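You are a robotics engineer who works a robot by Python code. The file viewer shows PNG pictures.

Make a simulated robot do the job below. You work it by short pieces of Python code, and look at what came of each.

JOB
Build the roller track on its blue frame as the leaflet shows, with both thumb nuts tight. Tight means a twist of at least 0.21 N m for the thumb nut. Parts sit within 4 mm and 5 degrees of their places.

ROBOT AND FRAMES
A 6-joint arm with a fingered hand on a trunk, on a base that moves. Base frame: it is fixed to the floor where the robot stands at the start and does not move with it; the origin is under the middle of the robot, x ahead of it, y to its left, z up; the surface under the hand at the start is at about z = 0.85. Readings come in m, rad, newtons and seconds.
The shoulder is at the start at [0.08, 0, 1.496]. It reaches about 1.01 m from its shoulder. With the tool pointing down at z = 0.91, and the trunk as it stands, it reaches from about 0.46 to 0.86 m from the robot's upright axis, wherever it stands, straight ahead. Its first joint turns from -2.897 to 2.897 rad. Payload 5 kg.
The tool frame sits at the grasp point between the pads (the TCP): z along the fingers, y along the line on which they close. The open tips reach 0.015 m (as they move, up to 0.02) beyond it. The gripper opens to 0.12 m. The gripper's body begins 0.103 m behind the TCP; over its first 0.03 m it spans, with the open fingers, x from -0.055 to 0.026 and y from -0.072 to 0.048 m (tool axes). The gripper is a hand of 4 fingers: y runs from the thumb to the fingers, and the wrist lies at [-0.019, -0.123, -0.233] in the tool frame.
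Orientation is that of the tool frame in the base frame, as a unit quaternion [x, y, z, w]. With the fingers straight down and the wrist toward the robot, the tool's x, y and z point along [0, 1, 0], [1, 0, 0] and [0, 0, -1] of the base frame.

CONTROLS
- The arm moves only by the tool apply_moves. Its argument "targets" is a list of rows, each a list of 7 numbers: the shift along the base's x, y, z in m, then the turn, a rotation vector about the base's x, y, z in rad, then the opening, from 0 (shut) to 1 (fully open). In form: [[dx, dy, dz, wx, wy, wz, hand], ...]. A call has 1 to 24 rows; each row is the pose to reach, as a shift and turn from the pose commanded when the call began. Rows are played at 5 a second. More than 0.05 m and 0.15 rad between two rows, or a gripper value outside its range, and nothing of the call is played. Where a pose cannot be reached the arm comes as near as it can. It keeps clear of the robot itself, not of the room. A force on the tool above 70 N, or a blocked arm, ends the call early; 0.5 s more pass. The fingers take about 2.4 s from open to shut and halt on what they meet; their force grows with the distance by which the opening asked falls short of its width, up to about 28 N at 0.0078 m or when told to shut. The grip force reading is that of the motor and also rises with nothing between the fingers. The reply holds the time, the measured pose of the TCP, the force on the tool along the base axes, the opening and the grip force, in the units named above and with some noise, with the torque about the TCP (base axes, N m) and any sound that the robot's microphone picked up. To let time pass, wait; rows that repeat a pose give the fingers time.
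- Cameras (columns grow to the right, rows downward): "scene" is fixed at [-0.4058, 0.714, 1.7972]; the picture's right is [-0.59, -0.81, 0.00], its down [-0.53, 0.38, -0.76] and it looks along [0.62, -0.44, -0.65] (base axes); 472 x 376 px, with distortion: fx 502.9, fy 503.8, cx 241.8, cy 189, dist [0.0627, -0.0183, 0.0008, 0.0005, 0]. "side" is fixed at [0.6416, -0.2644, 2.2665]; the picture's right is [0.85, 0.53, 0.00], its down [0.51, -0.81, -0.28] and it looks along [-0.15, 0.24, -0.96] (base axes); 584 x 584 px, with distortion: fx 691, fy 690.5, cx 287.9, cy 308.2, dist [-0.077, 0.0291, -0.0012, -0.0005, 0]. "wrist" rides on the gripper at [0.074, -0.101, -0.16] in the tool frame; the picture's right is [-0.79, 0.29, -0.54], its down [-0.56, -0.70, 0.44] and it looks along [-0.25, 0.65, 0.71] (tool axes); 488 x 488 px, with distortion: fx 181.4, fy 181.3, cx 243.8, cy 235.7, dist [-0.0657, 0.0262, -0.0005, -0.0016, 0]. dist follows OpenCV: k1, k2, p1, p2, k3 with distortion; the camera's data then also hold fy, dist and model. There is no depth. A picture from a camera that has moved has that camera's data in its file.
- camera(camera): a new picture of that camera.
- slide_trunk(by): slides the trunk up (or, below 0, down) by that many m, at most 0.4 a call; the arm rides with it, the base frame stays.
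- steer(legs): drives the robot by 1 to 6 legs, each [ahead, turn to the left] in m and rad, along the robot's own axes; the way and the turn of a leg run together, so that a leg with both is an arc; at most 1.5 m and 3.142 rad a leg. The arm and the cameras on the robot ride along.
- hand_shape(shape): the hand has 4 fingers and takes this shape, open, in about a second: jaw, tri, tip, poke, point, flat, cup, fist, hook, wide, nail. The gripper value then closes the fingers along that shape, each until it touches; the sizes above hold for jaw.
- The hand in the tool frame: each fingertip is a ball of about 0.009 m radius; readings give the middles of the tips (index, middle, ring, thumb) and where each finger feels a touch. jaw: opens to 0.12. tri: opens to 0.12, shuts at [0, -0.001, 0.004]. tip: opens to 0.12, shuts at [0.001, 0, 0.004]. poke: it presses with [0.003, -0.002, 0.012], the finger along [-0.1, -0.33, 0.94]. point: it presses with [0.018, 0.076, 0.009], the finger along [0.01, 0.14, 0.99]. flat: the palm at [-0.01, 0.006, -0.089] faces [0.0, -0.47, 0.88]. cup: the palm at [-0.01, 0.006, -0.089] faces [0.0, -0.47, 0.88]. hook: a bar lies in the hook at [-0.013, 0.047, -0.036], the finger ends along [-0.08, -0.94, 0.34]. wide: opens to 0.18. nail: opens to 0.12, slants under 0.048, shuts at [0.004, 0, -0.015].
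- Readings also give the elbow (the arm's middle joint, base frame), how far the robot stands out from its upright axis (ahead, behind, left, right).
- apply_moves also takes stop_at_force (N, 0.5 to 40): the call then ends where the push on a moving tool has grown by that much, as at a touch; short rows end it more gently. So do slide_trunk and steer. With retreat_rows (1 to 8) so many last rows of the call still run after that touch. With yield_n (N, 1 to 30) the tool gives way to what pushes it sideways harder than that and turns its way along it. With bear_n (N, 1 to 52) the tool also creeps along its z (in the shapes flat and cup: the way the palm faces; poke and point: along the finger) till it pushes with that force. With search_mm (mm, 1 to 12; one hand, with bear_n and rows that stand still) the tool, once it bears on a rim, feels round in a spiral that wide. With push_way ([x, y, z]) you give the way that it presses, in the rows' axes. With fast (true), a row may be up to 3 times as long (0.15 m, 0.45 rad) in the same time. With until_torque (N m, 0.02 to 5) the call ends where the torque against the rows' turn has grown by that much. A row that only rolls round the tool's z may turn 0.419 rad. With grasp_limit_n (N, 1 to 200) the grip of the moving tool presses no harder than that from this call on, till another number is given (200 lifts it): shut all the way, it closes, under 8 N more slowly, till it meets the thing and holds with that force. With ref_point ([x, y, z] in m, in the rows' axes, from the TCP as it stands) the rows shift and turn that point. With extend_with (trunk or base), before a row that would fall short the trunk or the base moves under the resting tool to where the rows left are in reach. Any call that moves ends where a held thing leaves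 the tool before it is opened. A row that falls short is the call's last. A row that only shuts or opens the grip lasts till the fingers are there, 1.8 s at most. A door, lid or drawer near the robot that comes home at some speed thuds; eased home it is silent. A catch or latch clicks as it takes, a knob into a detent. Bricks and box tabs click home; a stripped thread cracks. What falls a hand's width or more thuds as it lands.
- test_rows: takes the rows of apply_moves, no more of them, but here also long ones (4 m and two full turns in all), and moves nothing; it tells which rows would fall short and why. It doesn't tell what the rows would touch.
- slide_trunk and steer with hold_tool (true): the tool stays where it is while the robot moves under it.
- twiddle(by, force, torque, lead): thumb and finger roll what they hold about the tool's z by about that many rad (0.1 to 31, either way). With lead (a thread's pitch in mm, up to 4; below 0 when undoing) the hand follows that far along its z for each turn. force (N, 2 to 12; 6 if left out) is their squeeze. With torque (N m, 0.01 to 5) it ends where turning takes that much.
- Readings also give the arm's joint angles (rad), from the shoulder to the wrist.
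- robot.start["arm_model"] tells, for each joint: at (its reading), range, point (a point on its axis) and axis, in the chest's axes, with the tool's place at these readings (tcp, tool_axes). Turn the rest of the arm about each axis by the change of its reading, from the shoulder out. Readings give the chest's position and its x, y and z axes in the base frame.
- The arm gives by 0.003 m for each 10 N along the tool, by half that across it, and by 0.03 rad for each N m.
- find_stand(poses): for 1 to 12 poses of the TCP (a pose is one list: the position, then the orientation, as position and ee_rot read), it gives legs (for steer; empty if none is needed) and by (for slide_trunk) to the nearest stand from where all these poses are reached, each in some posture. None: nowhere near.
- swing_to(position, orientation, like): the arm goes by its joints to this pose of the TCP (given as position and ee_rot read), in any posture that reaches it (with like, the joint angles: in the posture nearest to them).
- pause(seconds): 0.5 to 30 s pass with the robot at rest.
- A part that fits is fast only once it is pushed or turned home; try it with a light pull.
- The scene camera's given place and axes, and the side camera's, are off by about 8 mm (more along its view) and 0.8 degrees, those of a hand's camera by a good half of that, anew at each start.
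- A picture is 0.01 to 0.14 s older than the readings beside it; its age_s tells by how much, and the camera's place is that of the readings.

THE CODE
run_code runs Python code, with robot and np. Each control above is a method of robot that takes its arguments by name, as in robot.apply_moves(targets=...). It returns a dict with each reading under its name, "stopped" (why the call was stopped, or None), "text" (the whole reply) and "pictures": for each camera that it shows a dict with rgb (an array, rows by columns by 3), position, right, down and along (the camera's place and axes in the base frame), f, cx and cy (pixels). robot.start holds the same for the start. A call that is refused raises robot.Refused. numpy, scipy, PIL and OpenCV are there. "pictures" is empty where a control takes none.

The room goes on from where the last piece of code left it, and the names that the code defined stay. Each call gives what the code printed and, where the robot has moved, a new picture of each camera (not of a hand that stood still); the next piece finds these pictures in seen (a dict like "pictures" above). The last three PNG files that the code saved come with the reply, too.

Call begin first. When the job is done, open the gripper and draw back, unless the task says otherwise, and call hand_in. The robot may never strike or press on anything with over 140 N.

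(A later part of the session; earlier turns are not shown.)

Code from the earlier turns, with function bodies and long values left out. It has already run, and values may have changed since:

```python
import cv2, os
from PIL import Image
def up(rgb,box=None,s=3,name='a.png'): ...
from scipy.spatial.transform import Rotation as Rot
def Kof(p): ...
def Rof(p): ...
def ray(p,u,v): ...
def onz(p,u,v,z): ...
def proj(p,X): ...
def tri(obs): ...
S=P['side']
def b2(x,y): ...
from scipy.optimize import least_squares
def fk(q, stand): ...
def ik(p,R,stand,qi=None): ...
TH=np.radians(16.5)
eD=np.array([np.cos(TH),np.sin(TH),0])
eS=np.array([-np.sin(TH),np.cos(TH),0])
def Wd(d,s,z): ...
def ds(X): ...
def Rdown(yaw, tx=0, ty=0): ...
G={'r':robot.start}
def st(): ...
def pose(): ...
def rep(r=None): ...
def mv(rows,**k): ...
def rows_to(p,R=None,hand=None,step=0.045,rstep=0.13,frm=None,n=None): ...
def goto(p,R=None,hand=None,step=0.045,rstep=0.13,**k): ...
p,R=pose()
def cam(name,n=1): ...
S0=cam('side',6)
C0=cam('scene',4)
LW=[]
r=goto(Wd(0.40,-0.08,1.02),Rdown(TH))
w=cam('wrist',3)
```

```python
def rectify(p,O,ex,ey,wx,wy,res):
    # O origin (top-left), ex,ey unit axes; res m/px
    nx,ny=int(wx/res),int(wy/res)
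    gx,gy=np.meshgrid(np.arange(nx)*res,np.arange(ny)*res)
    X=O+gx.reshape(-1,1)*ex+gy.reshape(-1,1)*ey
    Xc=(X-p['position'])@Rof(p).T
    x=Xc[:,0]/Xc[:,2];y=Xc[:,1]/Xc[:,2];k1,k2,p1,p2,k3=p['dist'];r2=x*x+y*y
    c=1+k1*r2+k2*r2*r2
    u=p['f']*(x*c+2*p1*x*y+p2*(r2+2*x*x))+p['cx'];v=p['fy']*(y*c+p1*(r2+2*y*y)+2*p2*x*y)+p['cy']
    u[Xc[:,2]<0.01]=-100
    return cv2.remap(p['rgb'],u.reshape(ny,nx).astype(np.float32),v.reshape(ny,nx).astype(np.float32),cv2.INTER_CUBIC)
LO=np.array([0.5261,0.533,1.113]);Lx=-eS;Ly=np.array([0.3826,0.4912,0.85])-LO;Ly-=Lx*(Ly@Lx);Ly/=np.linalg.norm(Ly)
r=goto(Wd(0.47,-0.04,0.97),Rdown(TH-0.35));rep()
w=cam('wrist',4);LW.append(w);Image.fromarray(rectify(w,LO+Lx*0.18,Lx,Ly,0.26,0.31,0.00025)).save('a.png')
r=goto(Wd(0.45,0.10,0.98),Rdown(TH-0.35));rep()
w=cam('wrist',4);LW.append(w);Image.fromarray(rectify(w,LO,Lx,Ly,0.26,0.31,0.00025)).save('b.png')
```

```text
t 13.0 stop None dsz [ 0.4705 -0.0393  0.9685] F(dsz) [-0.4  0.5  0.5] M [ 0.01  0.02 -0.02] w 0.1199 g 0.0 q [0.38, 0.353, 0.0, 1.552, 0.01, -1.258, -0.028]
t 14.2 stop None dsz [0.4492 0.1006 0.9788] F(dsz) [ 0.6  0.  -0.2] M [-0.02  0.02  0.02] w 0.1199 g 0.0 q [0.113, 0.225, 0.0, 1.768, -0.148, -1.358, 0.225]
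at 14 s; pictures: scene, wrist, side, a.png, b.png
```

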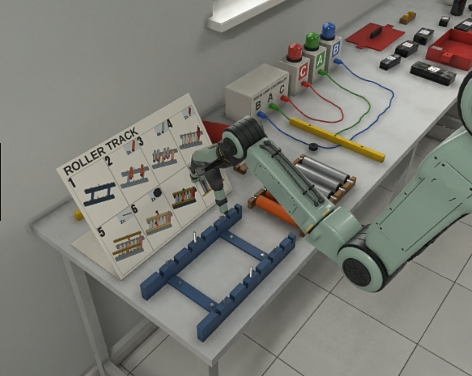

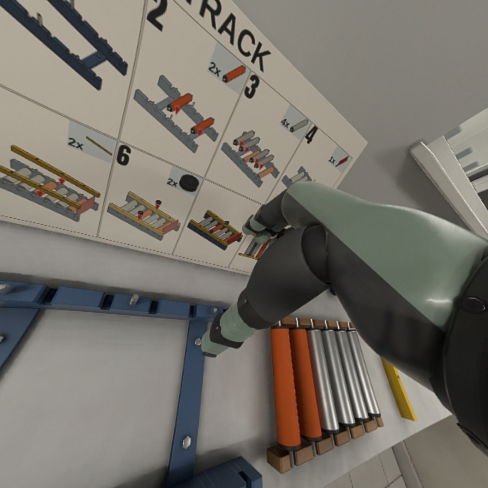

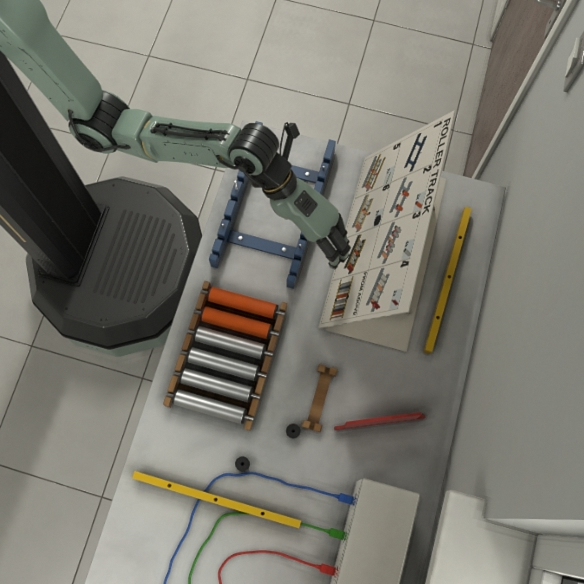

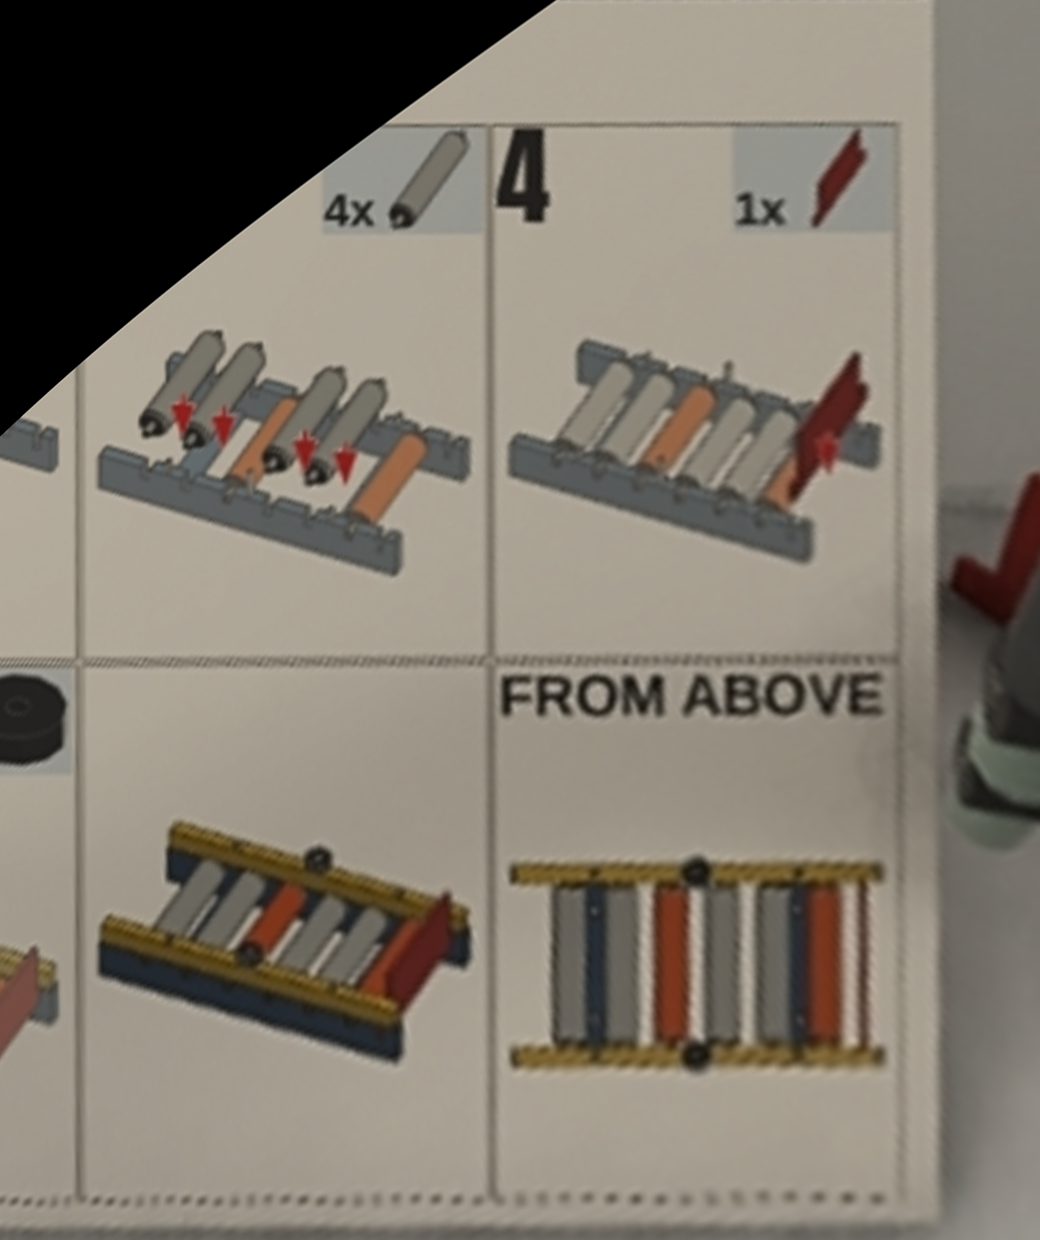

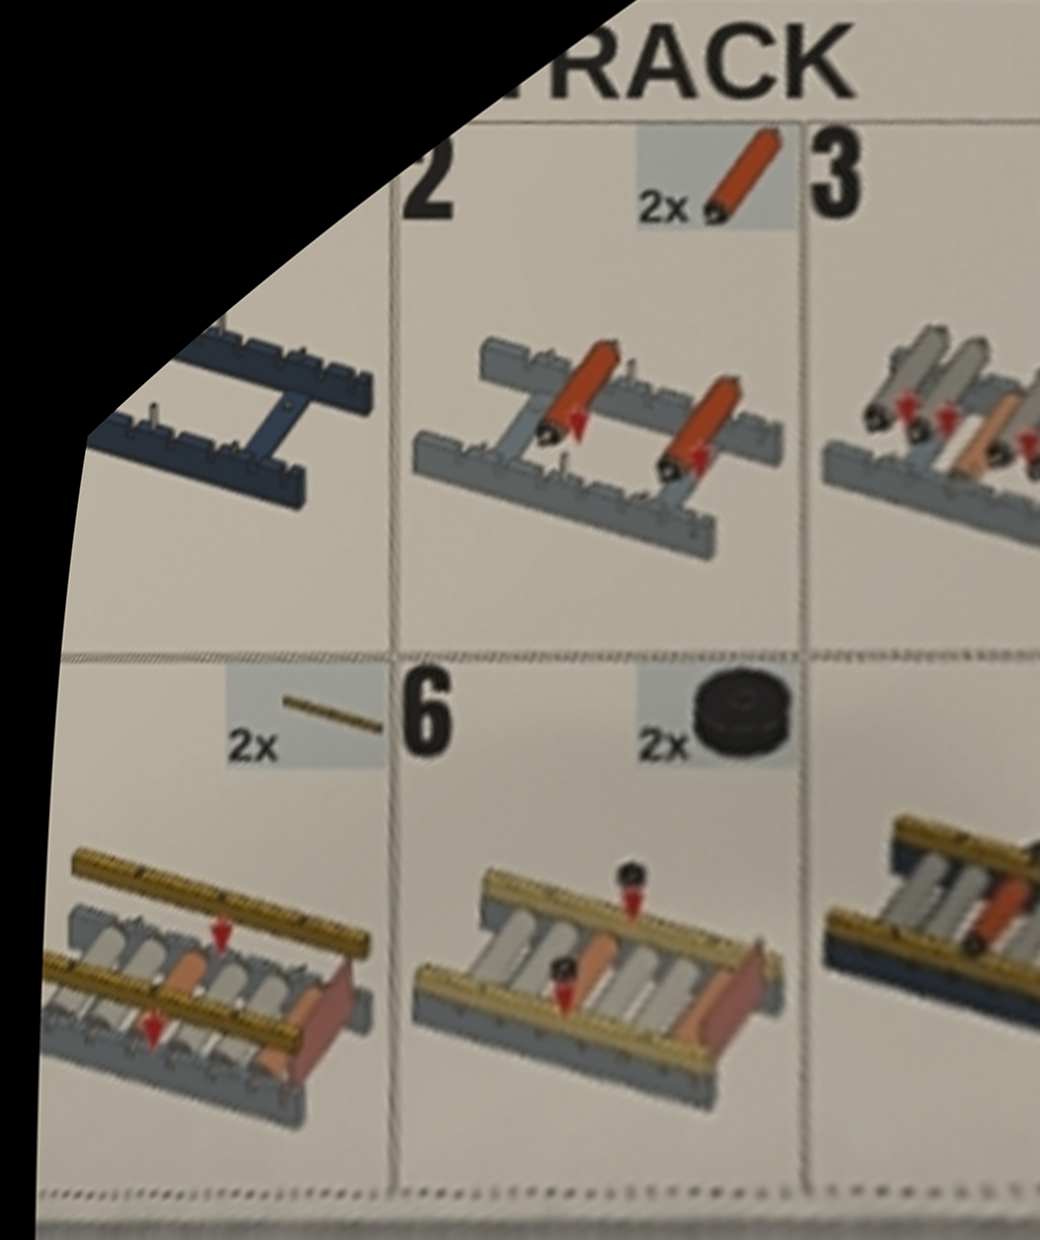

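```python
import time,pickle
def shot(n=4):
    rs=[robot.camera(camera='wrist') for i in range(n)]
    ps=[r['pictures']['wrist'] for r in rs]
    p=dict(ps[-1]);p['rgb']=np.mean([q['rgb'].astype(float) for q in ps],0).round().astype(np.uint8)
    for k in ('position','right','down','along'): p[k]=np.mean([q[k] for q in ps],0)
    if 'position' in rs[0]:
        p['tcp']=np.mean([r['position'] for r in rs],0);p['R']=Rot.from_quat([r['ee_rot'] for r in rs]).mean().as_matrix()
        p['sd']=(np.std([r['position'] for r in rs],0),np.std([q['position'] for q in ps],0),np.std([q['along'] for q in ps],0))
    return p
V=[]
plan=[(0.40,0.10,1.05,0),(0.40,-0.15,1.03,0),(0.42,-0.30,1.02,-30),(0.36,-0.25,1.0,-70),(0.335,-0.08,0.98,-90),(0.335,0.08,0.98,-90),(0.335,0.22,0.98,-80),(0.36,0.15,1.02,-45),(0.36,0.22,1.0,0),(0.36,0.15,1.0,45),(0.36,0.02,1.0,60)]
for d,s,z,y in plan:
    q,e,m=ik(Wd(d,s,z),Rdown(TH+np.radians(y)),st());print(d,s,z,y,round(e,4),round(m,2),ds(fk(q,st())[1][3]))
for d,s,z,y in plan[:7]:
    r=goto(Wd(d,s,z),Rdown(TH+np.radians(y)));rep()
    if r['stopped']: break
    V.append(shot())
print(V[-1].keys(),V[-1].get('sd'))
def mosaic(ims,cols=3,name='a.png'):
    h,w=ims[0].shape[:2];rows=(len(ims)+cols-1)//cols;M=np.zeros((rows*h,cols*w,3),np.uint8)
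    for i,im in enumerate(ims): M[i//cols*h:i//cols*h+im.shape[0],i%cols*w:i%cols*w+im.shape[1]]=im
    Image.fromarray(M).save(name)
mosaic([v['rgb'] for v in V[:6]])
```

```text
0.4 0.1 1.05 0 0.0 0.41 [-0.0076  0.1484  1.1058]
0.4 -0.15 1.03 0 0.0 0.49 [0.0333 0.0398 1.1453]
0.42 -0.3 1.02 -30 0.0 0.77 [ 0.0664 -0.0168  1.1916]
0.36 -0.25 1.0 -70 0.0 0.6 [0.0357 0.0558 1.1406]
0.335 -0.08 0.98 -90 0.0 0.27 [0.0033 0.1374 1.1102]
0.335 0.08 0.98 -90 0.0 0.06 [-0.0082  0.1837  1.1046]
0.335 0.22 0.98 -80 0.004 0.0 [-0.0112  0.2205  1.1062]
0.36 0.15 1.02 -45 0.0 0.3 [-0.0423  0.1868  1.096 ]
0.36 0.22 1.0 0 0.0 0.49 [-0.0733  0.1802  1.0906]
0.36 0.15 1.0 45 0.0 0.3 [-0.0159  0.1426  1.1038]
0.36 0.02 1.0 60 0.0 0.1 [0.0365 0.076  1.1347]
t 15.2 stop None dsz [0.3982 0.0989 1.052 ] F(dsz) [-0.9 -0.5  0. ] M [-0.    0.02 -0.04] w 0.1199 g 0.1 q [0.241, 0.211, 0.0, 2.025, 0.152, -1.604, -0.194]
t 16.9 stop None dsz [ 0.4012 -0.1495  1.029 ] F(dsz) [ 0.   0.  -0.3] M [-0.02 -0.02 -0.03] w 0.1199 g 0.1 q [0.707, 0.45, 0.0, 1.585, 0.394, -1.524, -0.614]
t 18.9 stop None dsz [ 0.421  -0.2989  1.0211] F(dsz) [-0.1  1.4  0. ] M [0.01 0.01 0.01] w 0.1199 g 0.1 q [0.789, 0.635, 0.0, 1.23, 0.169, -1.236, -0.265]
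t 20.5 stop None dsz [ 0.3605 -0.2513  0.9996] F(dsz) [ 0.7 -0.   0.4] M [0.01 0.02 0.02] w 0.1199 g 0.1 q [0.641, 0.421, 0.0, 1.532, -0.344, -1.4, 0.546]
t 21.8 stop None dsz [ 0.3342 -0.0812  0.9796] F(dsz) [ 0.3  0.2 -0.2] M [-0.04 -0.03  0.01] w 0.1199 g 0.1 q [0.298, 0.237, 0.0, 1.751, -0.62, -1.731, 1.089]
t 23.2 stop None dsz [0.3343 0.0792 0.9797] F(dsz) [ 0.1 -0.1 -0.3] M [-0.02 -0.03 -0.02] w 0.1199 g 0.0 q [-0.058, 0.201, 0.0, 1.808, -0.702, -1.955, 1.339]
t 24.9 stop None dsz [0.3357 0.2108 0.9784] F(dsz) [ 0.6  0.6 -0.3] M [-0.02  0.01  0.02] w 0.1199 g 0.1 q [-0.344, 0.211, 0.0, 1.785, -0.717, -2.009, 1.433]
dict_keys(['position', 'right', 'down', 'along', 'f', 'cx', 'cy', 'fy', 'dist', 'model', 'age_s', 'rgb']) None
at 25 s; pictures: scene, wrist, side, a.png
```

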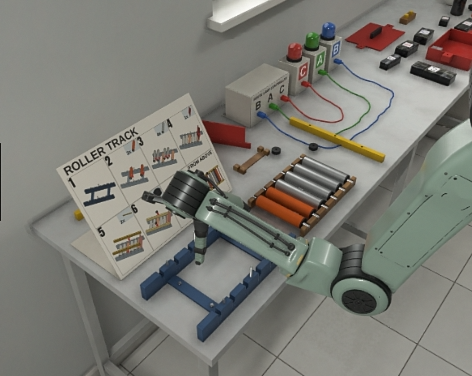

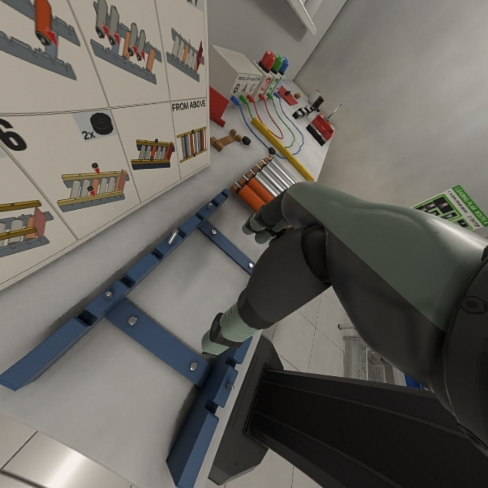

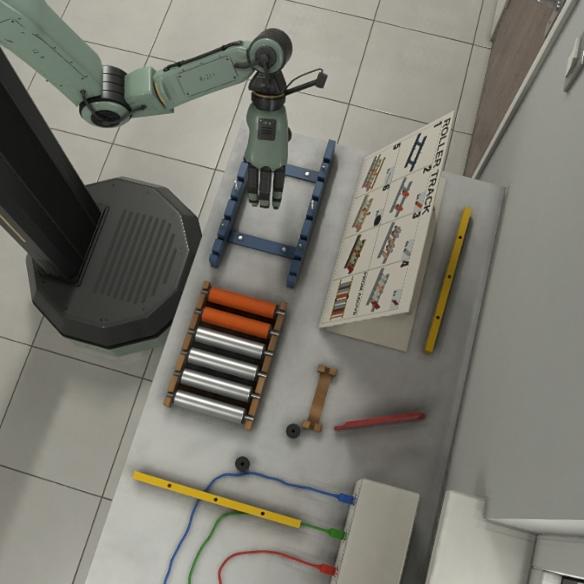

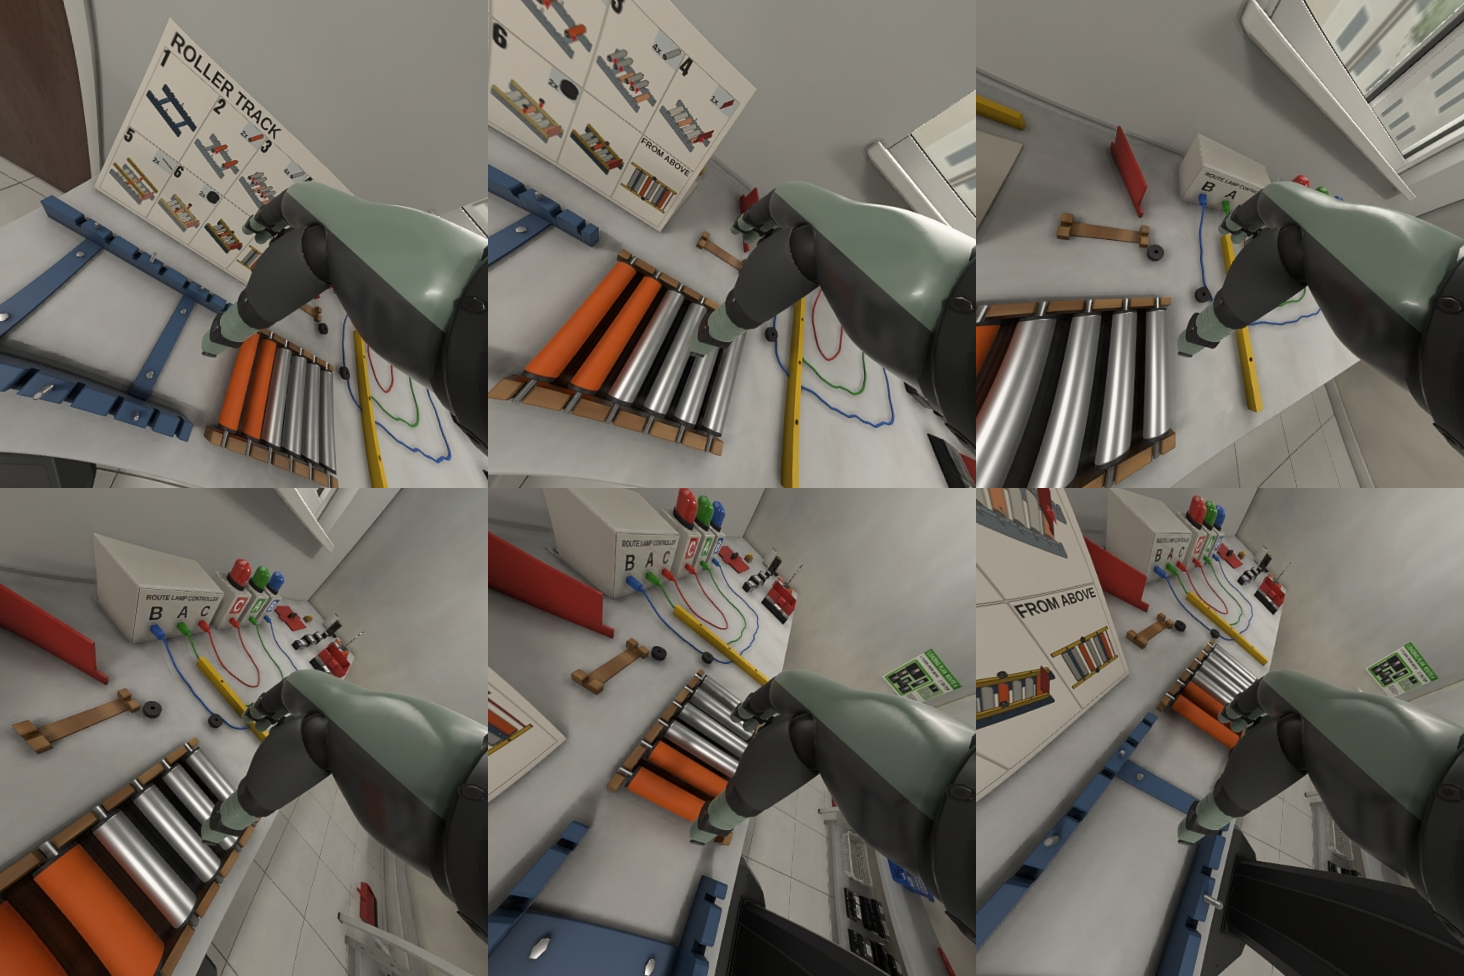

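```python
rs=[robot.camera(camera='wrist') for i in range(4)]
print(rs[0].keys(),rs[0]['text'])
for r in rs: print(r['pictures']['wrist']['position'],r['pictures']['wrist']['along'],r['pictures']['wrist']['right'])
for i in range(4):
    r=robot.pause(seconds=0.5);print(r['position'],r['ee_rot'],r['joint angles'],r['robot x, y, heading'],r['chest position'],r['contact_force'])
G['r']=r
for d,s,z,y in plan[7:]+[(0.36,-0.12,1.0,45),(0.33,-0.05,0.97,10)]:
    r=goto(Wd(d,s,z),Rdown(TH+np.radians(y)));rep()
    if r['stopped']: break
    V.append(shot())
mosaic([v['rgb'] for v in V[7:]])
```

```text
dict_keys(['stopped', 'text', 'taken', 'pictures']) taken
[0.2842 0.421  1.1382] [ 0.0658 -0.6996 -0.7115] [-0.5805 -0.6068  0.543 ]
[0.2842 0.421  1.1382] [ 0.0658 -0.6996 -0.7115] [-0.5805 -0.6068  0.543 ]
[0.2842 0.421  1.1382] [ 0.0658 -0.6996 -0.7115] [-0.5805 -0.6068  0.543 ]
[0.2842 0.421  1.1382] [ 0.0658 -0.6996 -0.7115] [-0.5805 -0.6068  0.543 ]
[0.2622, 0.2975, 0.9785] [0.974, 0.227, 0.001, 0.002] [-0.344, 0.211, 0.0, 1.785, -0.717, -2.009, 1.433] [-0.249, 0.1102, 0.29] [-0.247, 0.111, 1.4957] [-0.8, -0.1, -0.5]
[0.2623, 0.2974, 0.9785] [0.974, 0.227, 0.001, 0.002] [-0.344, 0.211, 0.0, 1.785, -0.717, -2.009, 1.433] [-0.249, 0.1102, 0.288] [-0.247, 0.1109, 1.4957] [-0.2, -0.7, 0.0]
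[0.2623, 0.2974, 0.9785] [0.974, 0.227, 0.001, 0.002] [-0.344, 0.211, 0.0, 1.785, -0.717, -2.009, 1.433] [-0.249, 0.1102, 0.288] [-0.247, 0.1108, 1.4957] [0.0, 1.0, -0.1]
[0.2623, 0.2974, 0.9785] [0.974, 0.227, 0.001, 0.002] [-0.344, 0.211, 0.0, 1.785, -0.717, -2.009, 1.433] [-0.249, 0.1102, 0.288] [-0.247, 0.1108, 1.4957] [-0.4, -0.6, 0.0]
t 28.4 stop None dsz [0.3597 0.1494 1.0199] F(dsz) [ 0.2 -0.4 -0.3] M [ 0.03  0.01 -0.01] w 0.1199 g 0.1 q [-0.117, 0.115, 0.0, 2.049, -0.497, -1.712, 0.716]
t 30.1 stop None dsz [0.362  0.2192 1.0002] F(dsz) [-0.6  0.5  0.9] M [ 0.02 -0.02  0.02] w 0.1199 g 0.0 q [-0.063, 0.04, 0.0, 2.075, -0.037, -1.47, 0.052]
t 32.0 stop None dsz [0.3588 0.1519 0.9989] F(dsz) [0.4 0.4 0.2] M [0.01 0.01 0.01] w 0.1199 g 0.1 q [0.295, 0.188, 0.0, 1.885, 0.562, -1.71, -0.894]
t 33.2 stop None dsz [0.3595 0.019  1.0023] F(dsz) [-0.5 -0.2  0.4] M [-0.02 -0.04  0.02] w 0.1199 g 0.1 q [0.557, 0.394, 0.0, 1.587, 0.693, -1.913, -1.335]
t 34.7 stop None dsz [ 0.3608 -0.121   0.9993] F(dsz) [ 0.8 -0.4  0.5] M [-0.03  0.02  0.  ] w 0.1199 g 0.1 q [0.766, 0.529, 0.0, 1.356, 0.668, -1.81, -1.365]
t 36.2 stop None dsz [ 0.3292 -0.0499  0.9703] F(dsz) [0.6 0.5 0. ] M [0.   0.   0.03] w 0.1199 g 0.0 q [0.668, 0.164, 0.0, 1.826, 0.466, -1.532, -0.75]
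at 36 s; pictures: scene, wrist, side, a.png
```

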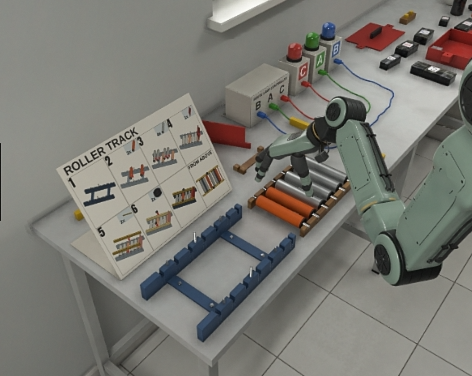

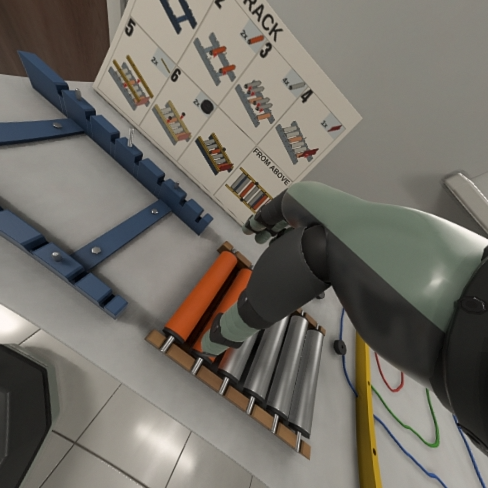

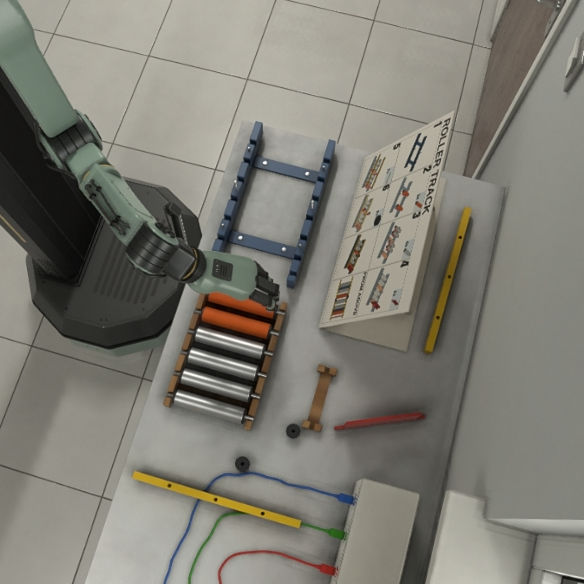

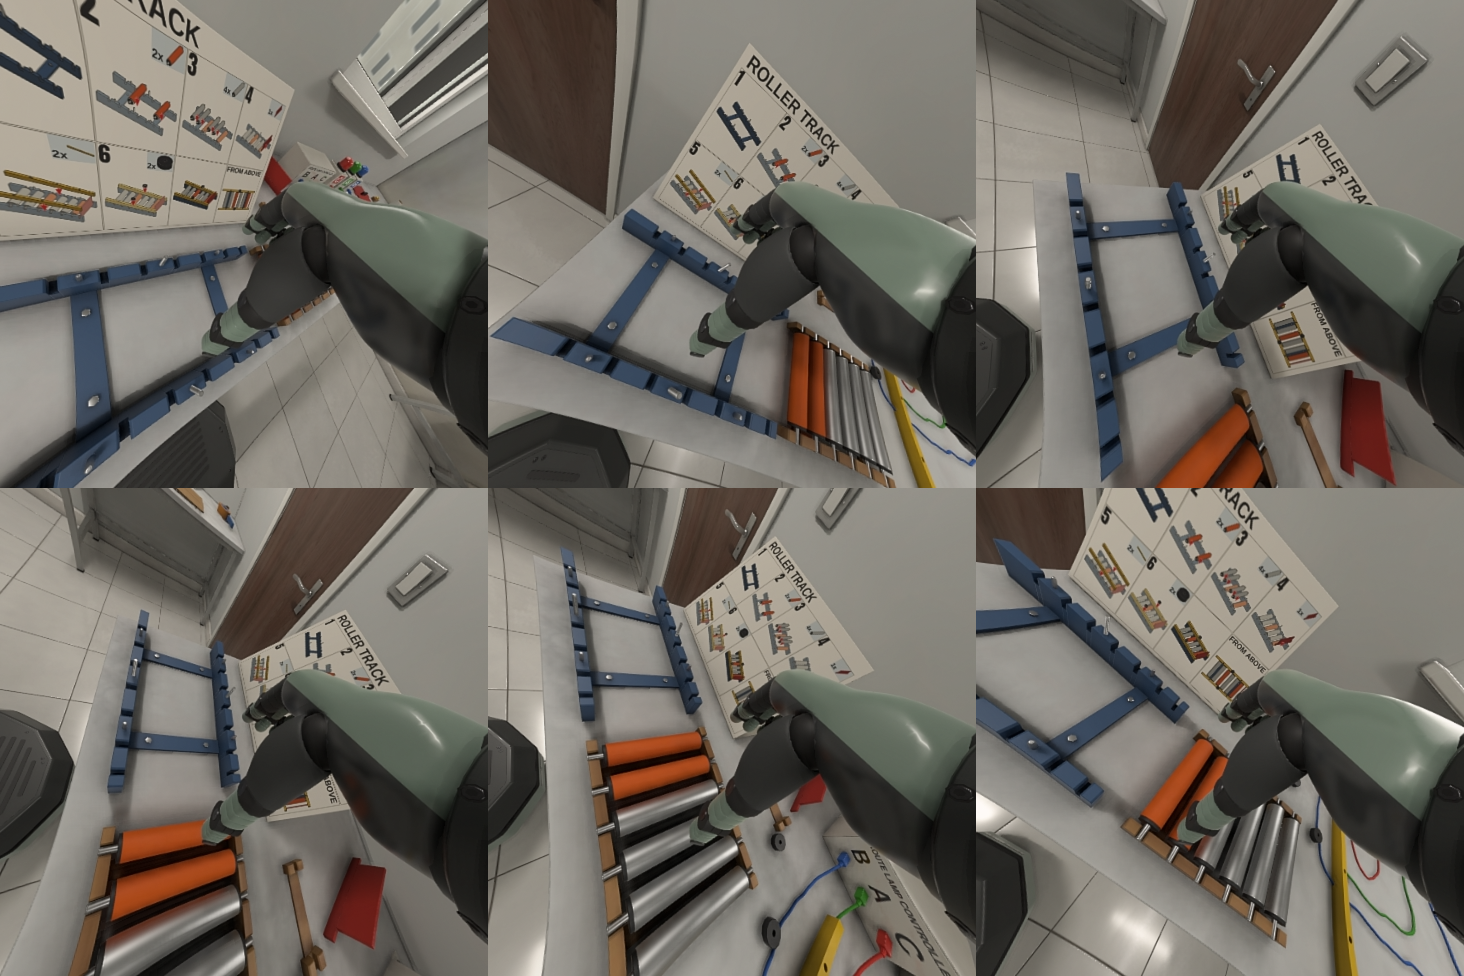

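```python
CAL={'wrist':np.zeros(6),'side':np.zeros(6),'scene':np.zeros(6)}
def kind(p): return {181.4:'wrist',691.0:'side',502.9:'scene'}[float(p['f'])]
def corr(p,c=None):
    if p.get('corr'): return p
    c=CAL[kind(p)] if c is None else c
    R=Rof(p).T
    q=dict(p);q['position']=np.array(p['position'])+R@c[:3];R2=R@Rot.from_rotvec(c[3:]).as_matrix()
    q['right'],q['down'],q['along']=R2.T;q['corr']=True
    return q
def gray(a): return cv2.cvtColor(a,cv2.COLOR_RGB2GRAY).astype(np.float32)
VIEWS=V+LW+[S0,C0]
# hand mask in wrist picture
HM=np.zeros((488,488),np.uint8);cv2.fillPoly(HM,[np.array([[195,360],[200,325],[232,295],[250,255],[236,228],[285,180],[310,175],[400,195],[488,222],[488,470],[425,390],[330,295],[260,335],[220,362]])],1)
def visible(p,X,m=8):
    Xc=Rof(p)@(X-p['position'])
    if Xc[2]<0.03 or np.hypot(*Xc[:2])/Xc[2]>2.0: return False
    u,v=proj(p,X)[0];h,w=p['rgb'].shape[:2]
    if not(m<u<w-m and m<v<h-m): return False
    if kind(p)=='wrist' and HM[max(0,int(v)-m):int(v)+m,max(0,int(u)-m):int(u)+m].any(): return False
    return True
def patch(p,X,ex,ey,half,res): return rectify(p,X-ex*half-ey*half,ex,ey,2*half+res*1.01,2*half+res*1.01,res)
def pxs(p,X,ex,ey):
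    a=proj(p,[X,X+ex*1e-3,X+ey*1e-3]);return np.linalg.svd(np.array([a[1]-a[0],a[2]-a[0]]))[1][-1]
def match(f,views,srch,res=0.0005,thr=0.8):
    X,ex,ey,half=f['X'],f['ex'],f['ey'],f['half']
    vs=[(i,p) for i,p in enumerate(views) if visible(p,X) and pxs(p,X,ex,ey)>0.25]
    if len(vs)<3: return []
    ri=f.get('ref')
    if ri is None: ri=max(vs,key=lambda t:pxs(t[1],X,ex,ey))[0]
    T=cv2.GaussianBlur(gray(patch(views[ri],X,ex,ey,half,res)),(0,0),1.5)
    if T.std()<6: return []
    out=[]
    for i,p in vs:
        I=cv2.GaussianBlur(gray(patch(p,X,ex,ey,half+srch,res)),(0,0),1.5)
        M=cv2.matchTemplate(I,T,cv2.TM_CCOEFF_NORMED);_,mx,_,(a,b)=cv2.minMaxLoc(M)
        if mx<thr or a in(0,M.shape[1]-1) or b in(0,M.shape[0]-1): continue
        da=(M[b,a-1]-M[b,a+1])/(2*(M[b,a-1]-2*M[b,a]+M[b,a+1]));db=(M[b-1,a]-M[b+1,a])/(2*(M[b-1,a]-2*M[b,a]+M[b+1,a]))
        Y=X+ex*((a+da)*res-srch)+ey*((b+db)*res-srch)
        out.append((i,proj(p,Y)[0]))
    return out
F=[]
for a,b in [(0.03,0.015),(0.09,0.015),(0.15,0.015),(0.2,0.015),(0.05,0.1),(0.15,0.11),(0.25,0.11),(0.35,0.11),(0.11,0.045),(0.21,0.045),(0.31,0.045),(0.18,0.045),(0.28,0.045),(0.385,0.045),(0.05,0.245),(0.15,0.245),(0.25,0.235),(0.35,0.24),(0.35,0.175),(0.18,0.18),(0.105,0.18),(0.02,0.18),(0.02,0.045)]:
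    F.append(dict(X=LO+Lx*a+Ly*b,ex=Lx,ey=Ly,half=0.018,n='L%.2f,%.2f'%(a,b)))
def a2(x,y): return (190+(x+.5)/6-.5,105+(y+.5)/6-.5)
for n,uv,z,h in [('b1',a2(450,346),.86,.008),('b2',a2(703,411),.86,.008),('b3',a2(302,797),.86,.008),('b4',a2(563,864),.86,.008),('n1',b2(432,828),.865,.012),('n2',b2(306,909),.865,.012),('h1',b2(123,963),.865,.007),('h2',b2(239,998),.865,.007),('h3',b2(357,1033),.865,.007)]:
    F.append(dict(X=onz(S0,*uv,z),ex=eD,ey=-eS,half=h,n=n))
def BA(F,obs,views):
    idx=[i for i in range(len(F)) if len(obs[i])>=3]
    x0=np.r_[CAL['wrist'],CAL['side'],CAL['scene'],np.concatenate([F[i]['X'] for i in idx])]
    byv={}
    for k,i in enumerate(idx):
        for j,uv in obs[i]: byv.setdefault(j,[]).append((k,uv))
    def res(x):
        c={'wrist':x[:6],'side':x[6:12],'scene':x[12:18]};X=x[18:].reshape(-1,3);o=[]
        for j,l in byv.items():
            p=corr(views[j],c[kind(views[j])]);o.append((proj(p,X[[k for k,_ in l]])-np.array([uv for _,uv in l])).ravel())
        pri=x[:18]/np.array([.005]*3+[.008]*3+([.01]*3+[.015]*3)*2)*0.2
        return np.r_[np.concatenate(o),pri]
    r=least_squares(res,x0,loss='soft_l1',f_scale=0.3,x_scale=1e-3,max_nfev=25)
    CAL['wrist'],CAL['side'],CAL['scene']=r.x[:6],r.x[6:12],r.x[12:18]
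    for k,i in enumerate(idx): F[i]['X']=r.x[18+3*k:21+3*k]
    e=r.fun[:-18];print('n',len(e)//2,'med',np.median(abs(e)),'rms',e.std());o=0
    print({j:(len(l)) for j,l in byv.items()})
    per={}
    for j,l in byv.items():
        per[j]=np.median(e[o:o+2*len(l)].reshape(-1,2),0).round(2).tolist();o+=2*len(l)
    return per
t=time.time()
for it,sr in enumerate([0.015,0.006]):
    cv=[corr(v) for v in VIEWS]
    obs=[match(f,cv,sr) for f in F]
    per=BA(F,obs,VIEWS);print(CAL,time.time()-t)
print(per)
for f,o in zip(F,obs): print(f['n'],ds(f['X']),len(o))
```

```text
n 166 med 0.26537356018732794 rms 0.4967697162353694
{0: 13, 8: 9, 9: 5, 10: 6, 11: 15, 13: 11, 18: 12, 17: 12, 7: 12, 12: 14, 16: 11, 1: 11, 14: 14, 6: 5, 15: 7, 5: 3, 4: 2, 2: 2, 3: 2}
{'wrist': array([ 0.0147, -0.0068, -0.0077, -0.0057, -0.    ,  0.0059]), 'side': array([-0.012 ,  0.0003, -0.0193,  0.0055,  0.0103,  0.0046]), 'scene': array([-0.0043, -0.0117, -0.0133,  0.0004,  0.0072, -0.0062])} 12.525303840637207
n 183 med 0.2692165484225626 rms 0.4842556937567979
{0: 15, 8: 11, 9: 6, 10: 6, 11: 17, 13: 13, 17: 12, 18: 12, 7: 13, 12: 17, 16: 13, 1: 12, 14: 15, 6: 5, 15: 8, 5: 3, 4: 2, 2: 2, 3: 1}
{'wrist': array([ 0.019 , -0.0104, -0.0135, -0.0058, -0.0001,  0.0059]), 'side': array([-0.0132, -0.0023, -0.0265,  0.0053,  0.0113,  0.0046]), 'scene': array([-0.0043, -0.0176, -0.0181,  0.0005,  0.0071, -0.0062])} 18.72369933128357
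{0: [0.41, -0.46], 8: [-0.71, 0.36], 9: [0.69, 0.06], 10: [-0.25, 0.17], 11: [-0.59, -0.28], 13: [0.14, 0.21], 17: [0.0, -0.04], 18: [-0.02, -0.0], 7: [-0.36, 0.16], 12: [0.31, -0.31], 16: [0.12, -0.07], 1: [-0.18, 0.25], 14: [0.29, 0.67], 6: [0.31, 0.91], 15: [-0.4, -0.6], 5: [-0.51, -0.1], 4: [0.14, -0.3], 2: [0.24, 0.19], 3: [0.48, -0.1]}
L0.03,0.01 [0.6477 0.3213 1.1249] 8
L0.09,0.01 [0.6473 0.2622 1.1249] 8
L0.15,0.01 [0.6484 0.2116 1.1   ] 2
L0.20,0.01 [0.6467 0.1534 1.1244] 8
L0.05,0.10 [0.6077 0.3032 1.0522] 7
L0.15,0.11 [0.6003 0.2032 1.0432] 10
L0.25,0.11 [0.6003 0.1042 1.0447] 10
L0.35,0.11 [0.6015 0.0116 1.0174] 1
L0.11,0.04 [0.6336 0.2516 1.0739] 2
L0.21,0.04 [0.6314 0.1441 1.099 ] 9
L0.31,0.04 [0.6313 0.0447 1.0996] 9
L0.18,0.04 [0.6317 0.1736 1.0991] 10
L0.28,0.04 [0.6235 0.0812 1.085 ] 6
L0.39,0.04 [ 0.6305 -0.0289  1.0993] 7
L0.05,0.24 [0.5335 0.3023 0.9296] 10
L0.15,0.24 [0.5296 0.2064 0.9212] 10
L0.25,0.23 [0.5352 0.1079 0.9331] 11
L0.35,0.24 [0.5315 0.0083 0.9286] 9
L0.35,0.17 [0.5638 0.0072 0.9851] 8
L0.18,0.18 [0.5669 0.1816 0.9565] 1
L0.10,0.18 [0.559  0.2542 0.9728] 6
L0.02,0.18 [0.5606 0.3381 0.9698] 6
L0.02,0.04 [0.633  0.3311 1.0992] 7
b1 [0.29   0.2775 0.8783] 3
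b2 [0.3862 0.2804 0.86  ] 1
b3 [0.2856 0.0903 0.86  ] 1
b4 [0.3792 0.0886 0.8781] 8
n1 [ 0.5109 -0.2818  0.8885] 5
n2 [ 0.4291 -0.3742  0.865 ] 1
h1 [ 0.3012 -0.4504  0.8955] 5
h2 [ 0.3979 -0.4515  0.8956] 3
h3 [ 0.494  -0.4535  0.8903] 2
at 36 s; pictures: none, as the robot has not moved
```

```python
def look(n=3):
    G['r']=robot.pause(seconds=0.5);p=shot(n);p['tcp'],p['R']=pose();p['q']=G['r']['joint angles'];return p
V2=[]
base=(Wd(0.40,0.0,1.02),Rdown(TH))
for off in [(0,0.06,0),(0,-0.06,0),(0,0,0.06),(-0.06,0,0)]:
    goto(base[0]+Wd(*off),base[1]);goto(*base);V2.append(look());rep()
plan=[(0.42,0.05,1.05,0,-30,0),(0.36,0.05,1.0,0,35,0),(0.36,0.05,1.0,0,30,25),(0.36,0.0,1.0,0,0,30),(0.36,0.0,1.0,0,0,-30),(0.36,-0.1,1.0,-40,25,-20)]
for d,s,z,y,a,b in plan:
    R=Rdown(TH+np.radians(y),np.radians(a),np.radians(b))
    q,e,m=ik(Wd(d,s,z),R,st());pts=fk(q,st())[1];print(d,s,z,y,a,b,round(e,4),round(m,2),'elbow',ds(pts[3]),'wrist',ds(pts[5]),'cam',ds(Wd(d,s,z)+R@[0.074,-0.101,-0.16]),'tips',ds(Wd(d,s,z)+R@[0,0.07,0]),ds(Wd(d,s,z)+R@[0,-0.07,0]))
cv=[corr(v) for v in V2]
for f in F[:23]:
    o=match(f,cv,0.004)
    if len(o)==4: print(f['n'],np.array([uv-proj(cv[i],f['X'])[0] for i,uv in o]).ravel().round(2))
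```

```text
t 38.9 stop None dsz [ 0.3985 -0.0014  1.0201] F(dsz) [-0.3 -0.7  0.1] M [ 0.03 -0.02 -0.01] w 0.1199 g 0.1 q [0.459, 0.246, 0.0, 1.871, 0.272, -1.522, -0.387]
t 41.1 stop None dsz [ 0.3994 -0.0005  1.0213] F(dsz) [-0.5 -0.4 -1.1] M [0.   0.   0.04] w 0.1199 g 0.0 q [0.456, 0.246, 0.0, 1.868, 0.271, -1.518, -0.386]
t 43.3 stop None dsz [ 0.4008 -0.0007  1.0203] F(dsz) [ 0.6  0.9 -0.3] M [ 0.   -0.03  0.03] w 0.1199 g 0.2 q [0.454, 0.25, 0.0, 1.864, 0.269, -1.518, -0.384]
t 45.4 stop None dsz [0.4011 0.0002 1.0205] F(dsz) [ 0.7  0.4 -0.3] M [-0.01 -0.01  0.02] w 0.1199 g 0.1 q [0.454, 0.251, 0.0, 1.864, 0.265, -1.524, -0.382]
0.42 0.05 1.05 0 -30 0 0.0 0.55 elbow [-0.1008  0.1644  1.0882] wrist [0.197  0.0306 1.1903] cam [0.2525 0.124  1.1381] tips [0.4806 0.05   1.085 ] [0.3594 0.05   1.015 ]
0.36 0.05 1.0 0 35 0 0.0 0.02 elbow [0.0819 0.1176 1.1487] wrist [0.3929 0.0306 1.2614] cam [0.369 0.124 1.189] tips [0.4173 0.05   0.9598] [0.3027 0.05   1.0402]
0.36 0.05 1.0 0 30 25 0.0 0.07 elbow [0.0608 0.0819 1.1446] wrist [ 0.3549 -0.0661  1.2373] cam [0.3607 0.0494 1.2032] tips [0.4206 0.05   0.965 ] [0.2994 0.05   1.035 ]
0.36 0.0 1.0 0 0 30 0.0 0.39 elbow [-0.0164  0.0826  1.1133] wrist [ 0.237  -0.1333  1.1921] cam [ 0.259  -0.0159  1.1756] tips [0.43 0.   1.  ] [ 0.29 -0.    1.  ]
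0.36 0.0 1.0 0 0 -30 0.0 0.55 elbow [-0.0761  0.1652  1.0905] wrist [0.237  0.0997 1.2115] cam [0.259  0.1441 1.1016] tips [0.43 0.   1.  ] [ 0.29 -0.    1.  ]
0.36 -0.1 1.0 -40 25 -20 0.0 0.19 elbow [0.0858 0.0857 1.1579] wrist [ 0.3871 -0.0426  1.2564] cam [0.4102 0.0201 1.156 ] tips [ 0.4086 -0.1408  0.9704] [ 0.3114 -0.0592  1.0296]
L0.15,0.01 [-0.66 -0.74 -0.98 -0.04 -0.    0.01 -0.2  -2.25]
L0.20,0.01 [-0.66 -0.58 -0.86  0.14  0.01  0.01  0.09 -1.94]
L0.05,0.10 [-0.97 -0.93 -1.72 -0.21  0.01  0.   -1.46 -2.93]
L0.15,0.11 [-0.75 -0.56 -1.14  0.26  0.01  0.   -0.51 -1.59]
L0.25,0.11 [-0.62 -0.45 -0.83  0.41 -0.01 -0.01  0.   -1.05]
L0.35,0.11 [-0.63 -0.43 -0.53  0.6  -0.01  0.    0.2  -0.61]
L0.11,0.04 [-0.81 -0.64 -1.28 -0.03 -0.04  0.04 -0.73 -2.36]
L0.21,0.04 [-0.66 -0.54 -0.87  0.24  0.    0.    0.04 -1.62]
L0.31,0.04 [-0.64 -0.33 -0.59  0.43 -0.    0.    0.38 -1.02]
L0.18,0.04 [-0.66 -0.61 -0.96  0.19  0.01  0.01 -0.18 -1.84]
L0.28,0.04 [-0.58 -0.42 -0.62  0.4  -0.   -0.    0.27 -1.14]
L0.39,0.04 [-0.45 -0.31 -0.41  0.51  0.    0.    0.59 -0.75]
L0.05,0.24 [-0.86 -0.57 -1.66  0.43 -0.    0.01 -1.45 -1.35]
L0.15,0.24 [-0.73 -0.45 -1.25  0.58  0.01 -0.   -0.83 -0.84]
L0.25,0.23 [-0.69 -0.37 -0.96  0.69  0.01 -0.   -0.4  -0.53]
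L0.35,0.24 [-0.59 -0.29 -0.66  0.69  0.04 -0.05 -0.08 -0.31]
L0.18,0.18 [-0.63 -0.47 -1.02  0.49  0.01  0.01 -0.55 -0.96]
L0.10,0.18 [-0.82 -0.5  -1.36  0.45 -0.02  0.03 -0.97 -1.31]
L0.02,0.18 [-1.02 -0.76 -2.11 -0.01  0.    0.02 -1.99 -2.2 ]
at 45 s; pictures: scene, wrist, side
```

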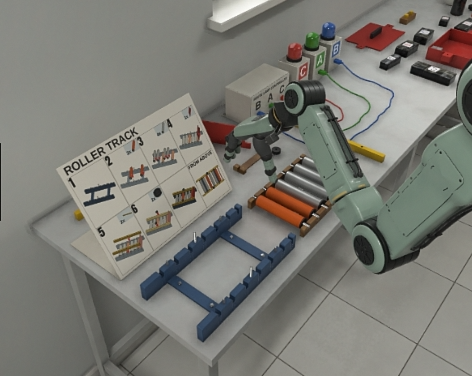

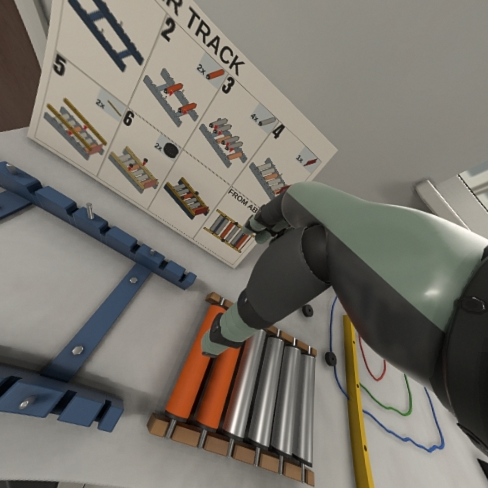

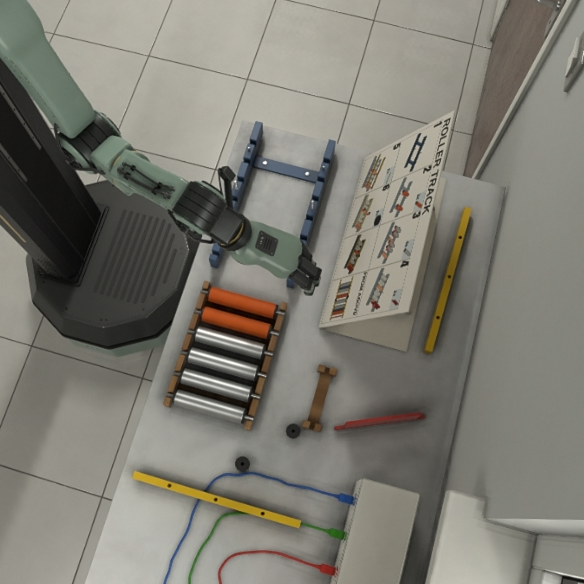

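```python
plan=[(0.42,0.05,1.05,0,-30,0),(0.36,0.0,1.0,0,0,-30),(0.36,0.05,1.0,0,25,0),(0.36,0.05,1.0,0,25,25),(0.36,0.0,1.0,0,0,30),(0.36,0.15,1.0,20,15,20),(0.36,-0.1,1.0,-40,20,-20),(0.45,-0.25,1.02,0,20,10)]
V3=[]
for d,s,z,y,a,b in plan:
    R=Rdown(TH+np.radians(y),np.radians(a),np.radians(b))
    r=goto(Wd(d,s,z),R);rep()
    if r['stopped']: break
    V3.append(look())
mosaic([v['rgb'] for v in V3],4)
```

```text
t 46.9 stop None dsz [0.4178 0.0501 1.0504] F(dsz) [ 0.5 -0.5  0.2] M [0.02 0.03 0.  ] w 0.1199 g 0.0 q [0.431, -0.028, 0.0, 2.016, 0.51, -0.918, -0.504]
t 48.9 stop None dsz [ 0.3617 -0.0001  0.9988] F(dsz) [-0.3 -0.4  0.6] M [0.   0.   0.02] w 0.1199 g 0.1 q [0.206, 0.033, 0.0, 2.009, -0.291, -1.285, -0.412]
t 51.1 stop None dsz [0.3598 0.0501 0.9988] F(dsz) [-1.3  0.5 -0.3] M [0.   0.01 0.02] w 0.1199 g 0.0 q [0.305, 0.361, 0.0, 1.726, 0.073, -1.887, -0.279]
t 52.7 stop None dsz [0.3586 0.0491 1.0011] F(dsz) [ 0.  -0.3  0. ] M [ 0.01  0.03 -0.01] w 0.1199 g 0.0 q [0.489, 0.4, 0.0, 1.585, 0.449, -1.895, -0.093]
t 54.5 stop None dsz [0.36   0.0003 1.0001] F(dsz) [-0.4 -0.1 -0.1] M [-0.02  0.01 -0.02] w 0.1199 g 0.1 q [0.705, 0.267, 0.0, 1.653, 0.764, -1.62, -0.365]
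t 57.0 stop None dsz [0.3607 0.1494 1.0009] F(dsz) [-0.1  0.7  0.7] M [0.02 0.02 0.  ] w 0.1199 g 0.2 q [0.297, 0.311, 0.0, 1.723, 0.489, -1.838, -0.305]
t 59.6 stop None dsz [ 0.3598 -0.0998  0.9986] F(dsz) [ 0.1 -0.8 -0.3] M [0.02 0.06 0.01] w 0.1199 g 0.0 q [0.391, 0.452, 0.0, 1.55, -0.368, -1.763, 0.023]
t 62.7 stop None dsz [ 0.4466 -0.2461  1.0195] F(dsz) [ 0.4 -0.2  0.4] M [-0.01 -0.02  0.02] w 0.1199 g 0.0 q [0.728, 1.18, 0.0, 0.197, 0.302, -1.246, -0.705]
at 63 s; pictures: scene, wrist, side, a.png
```

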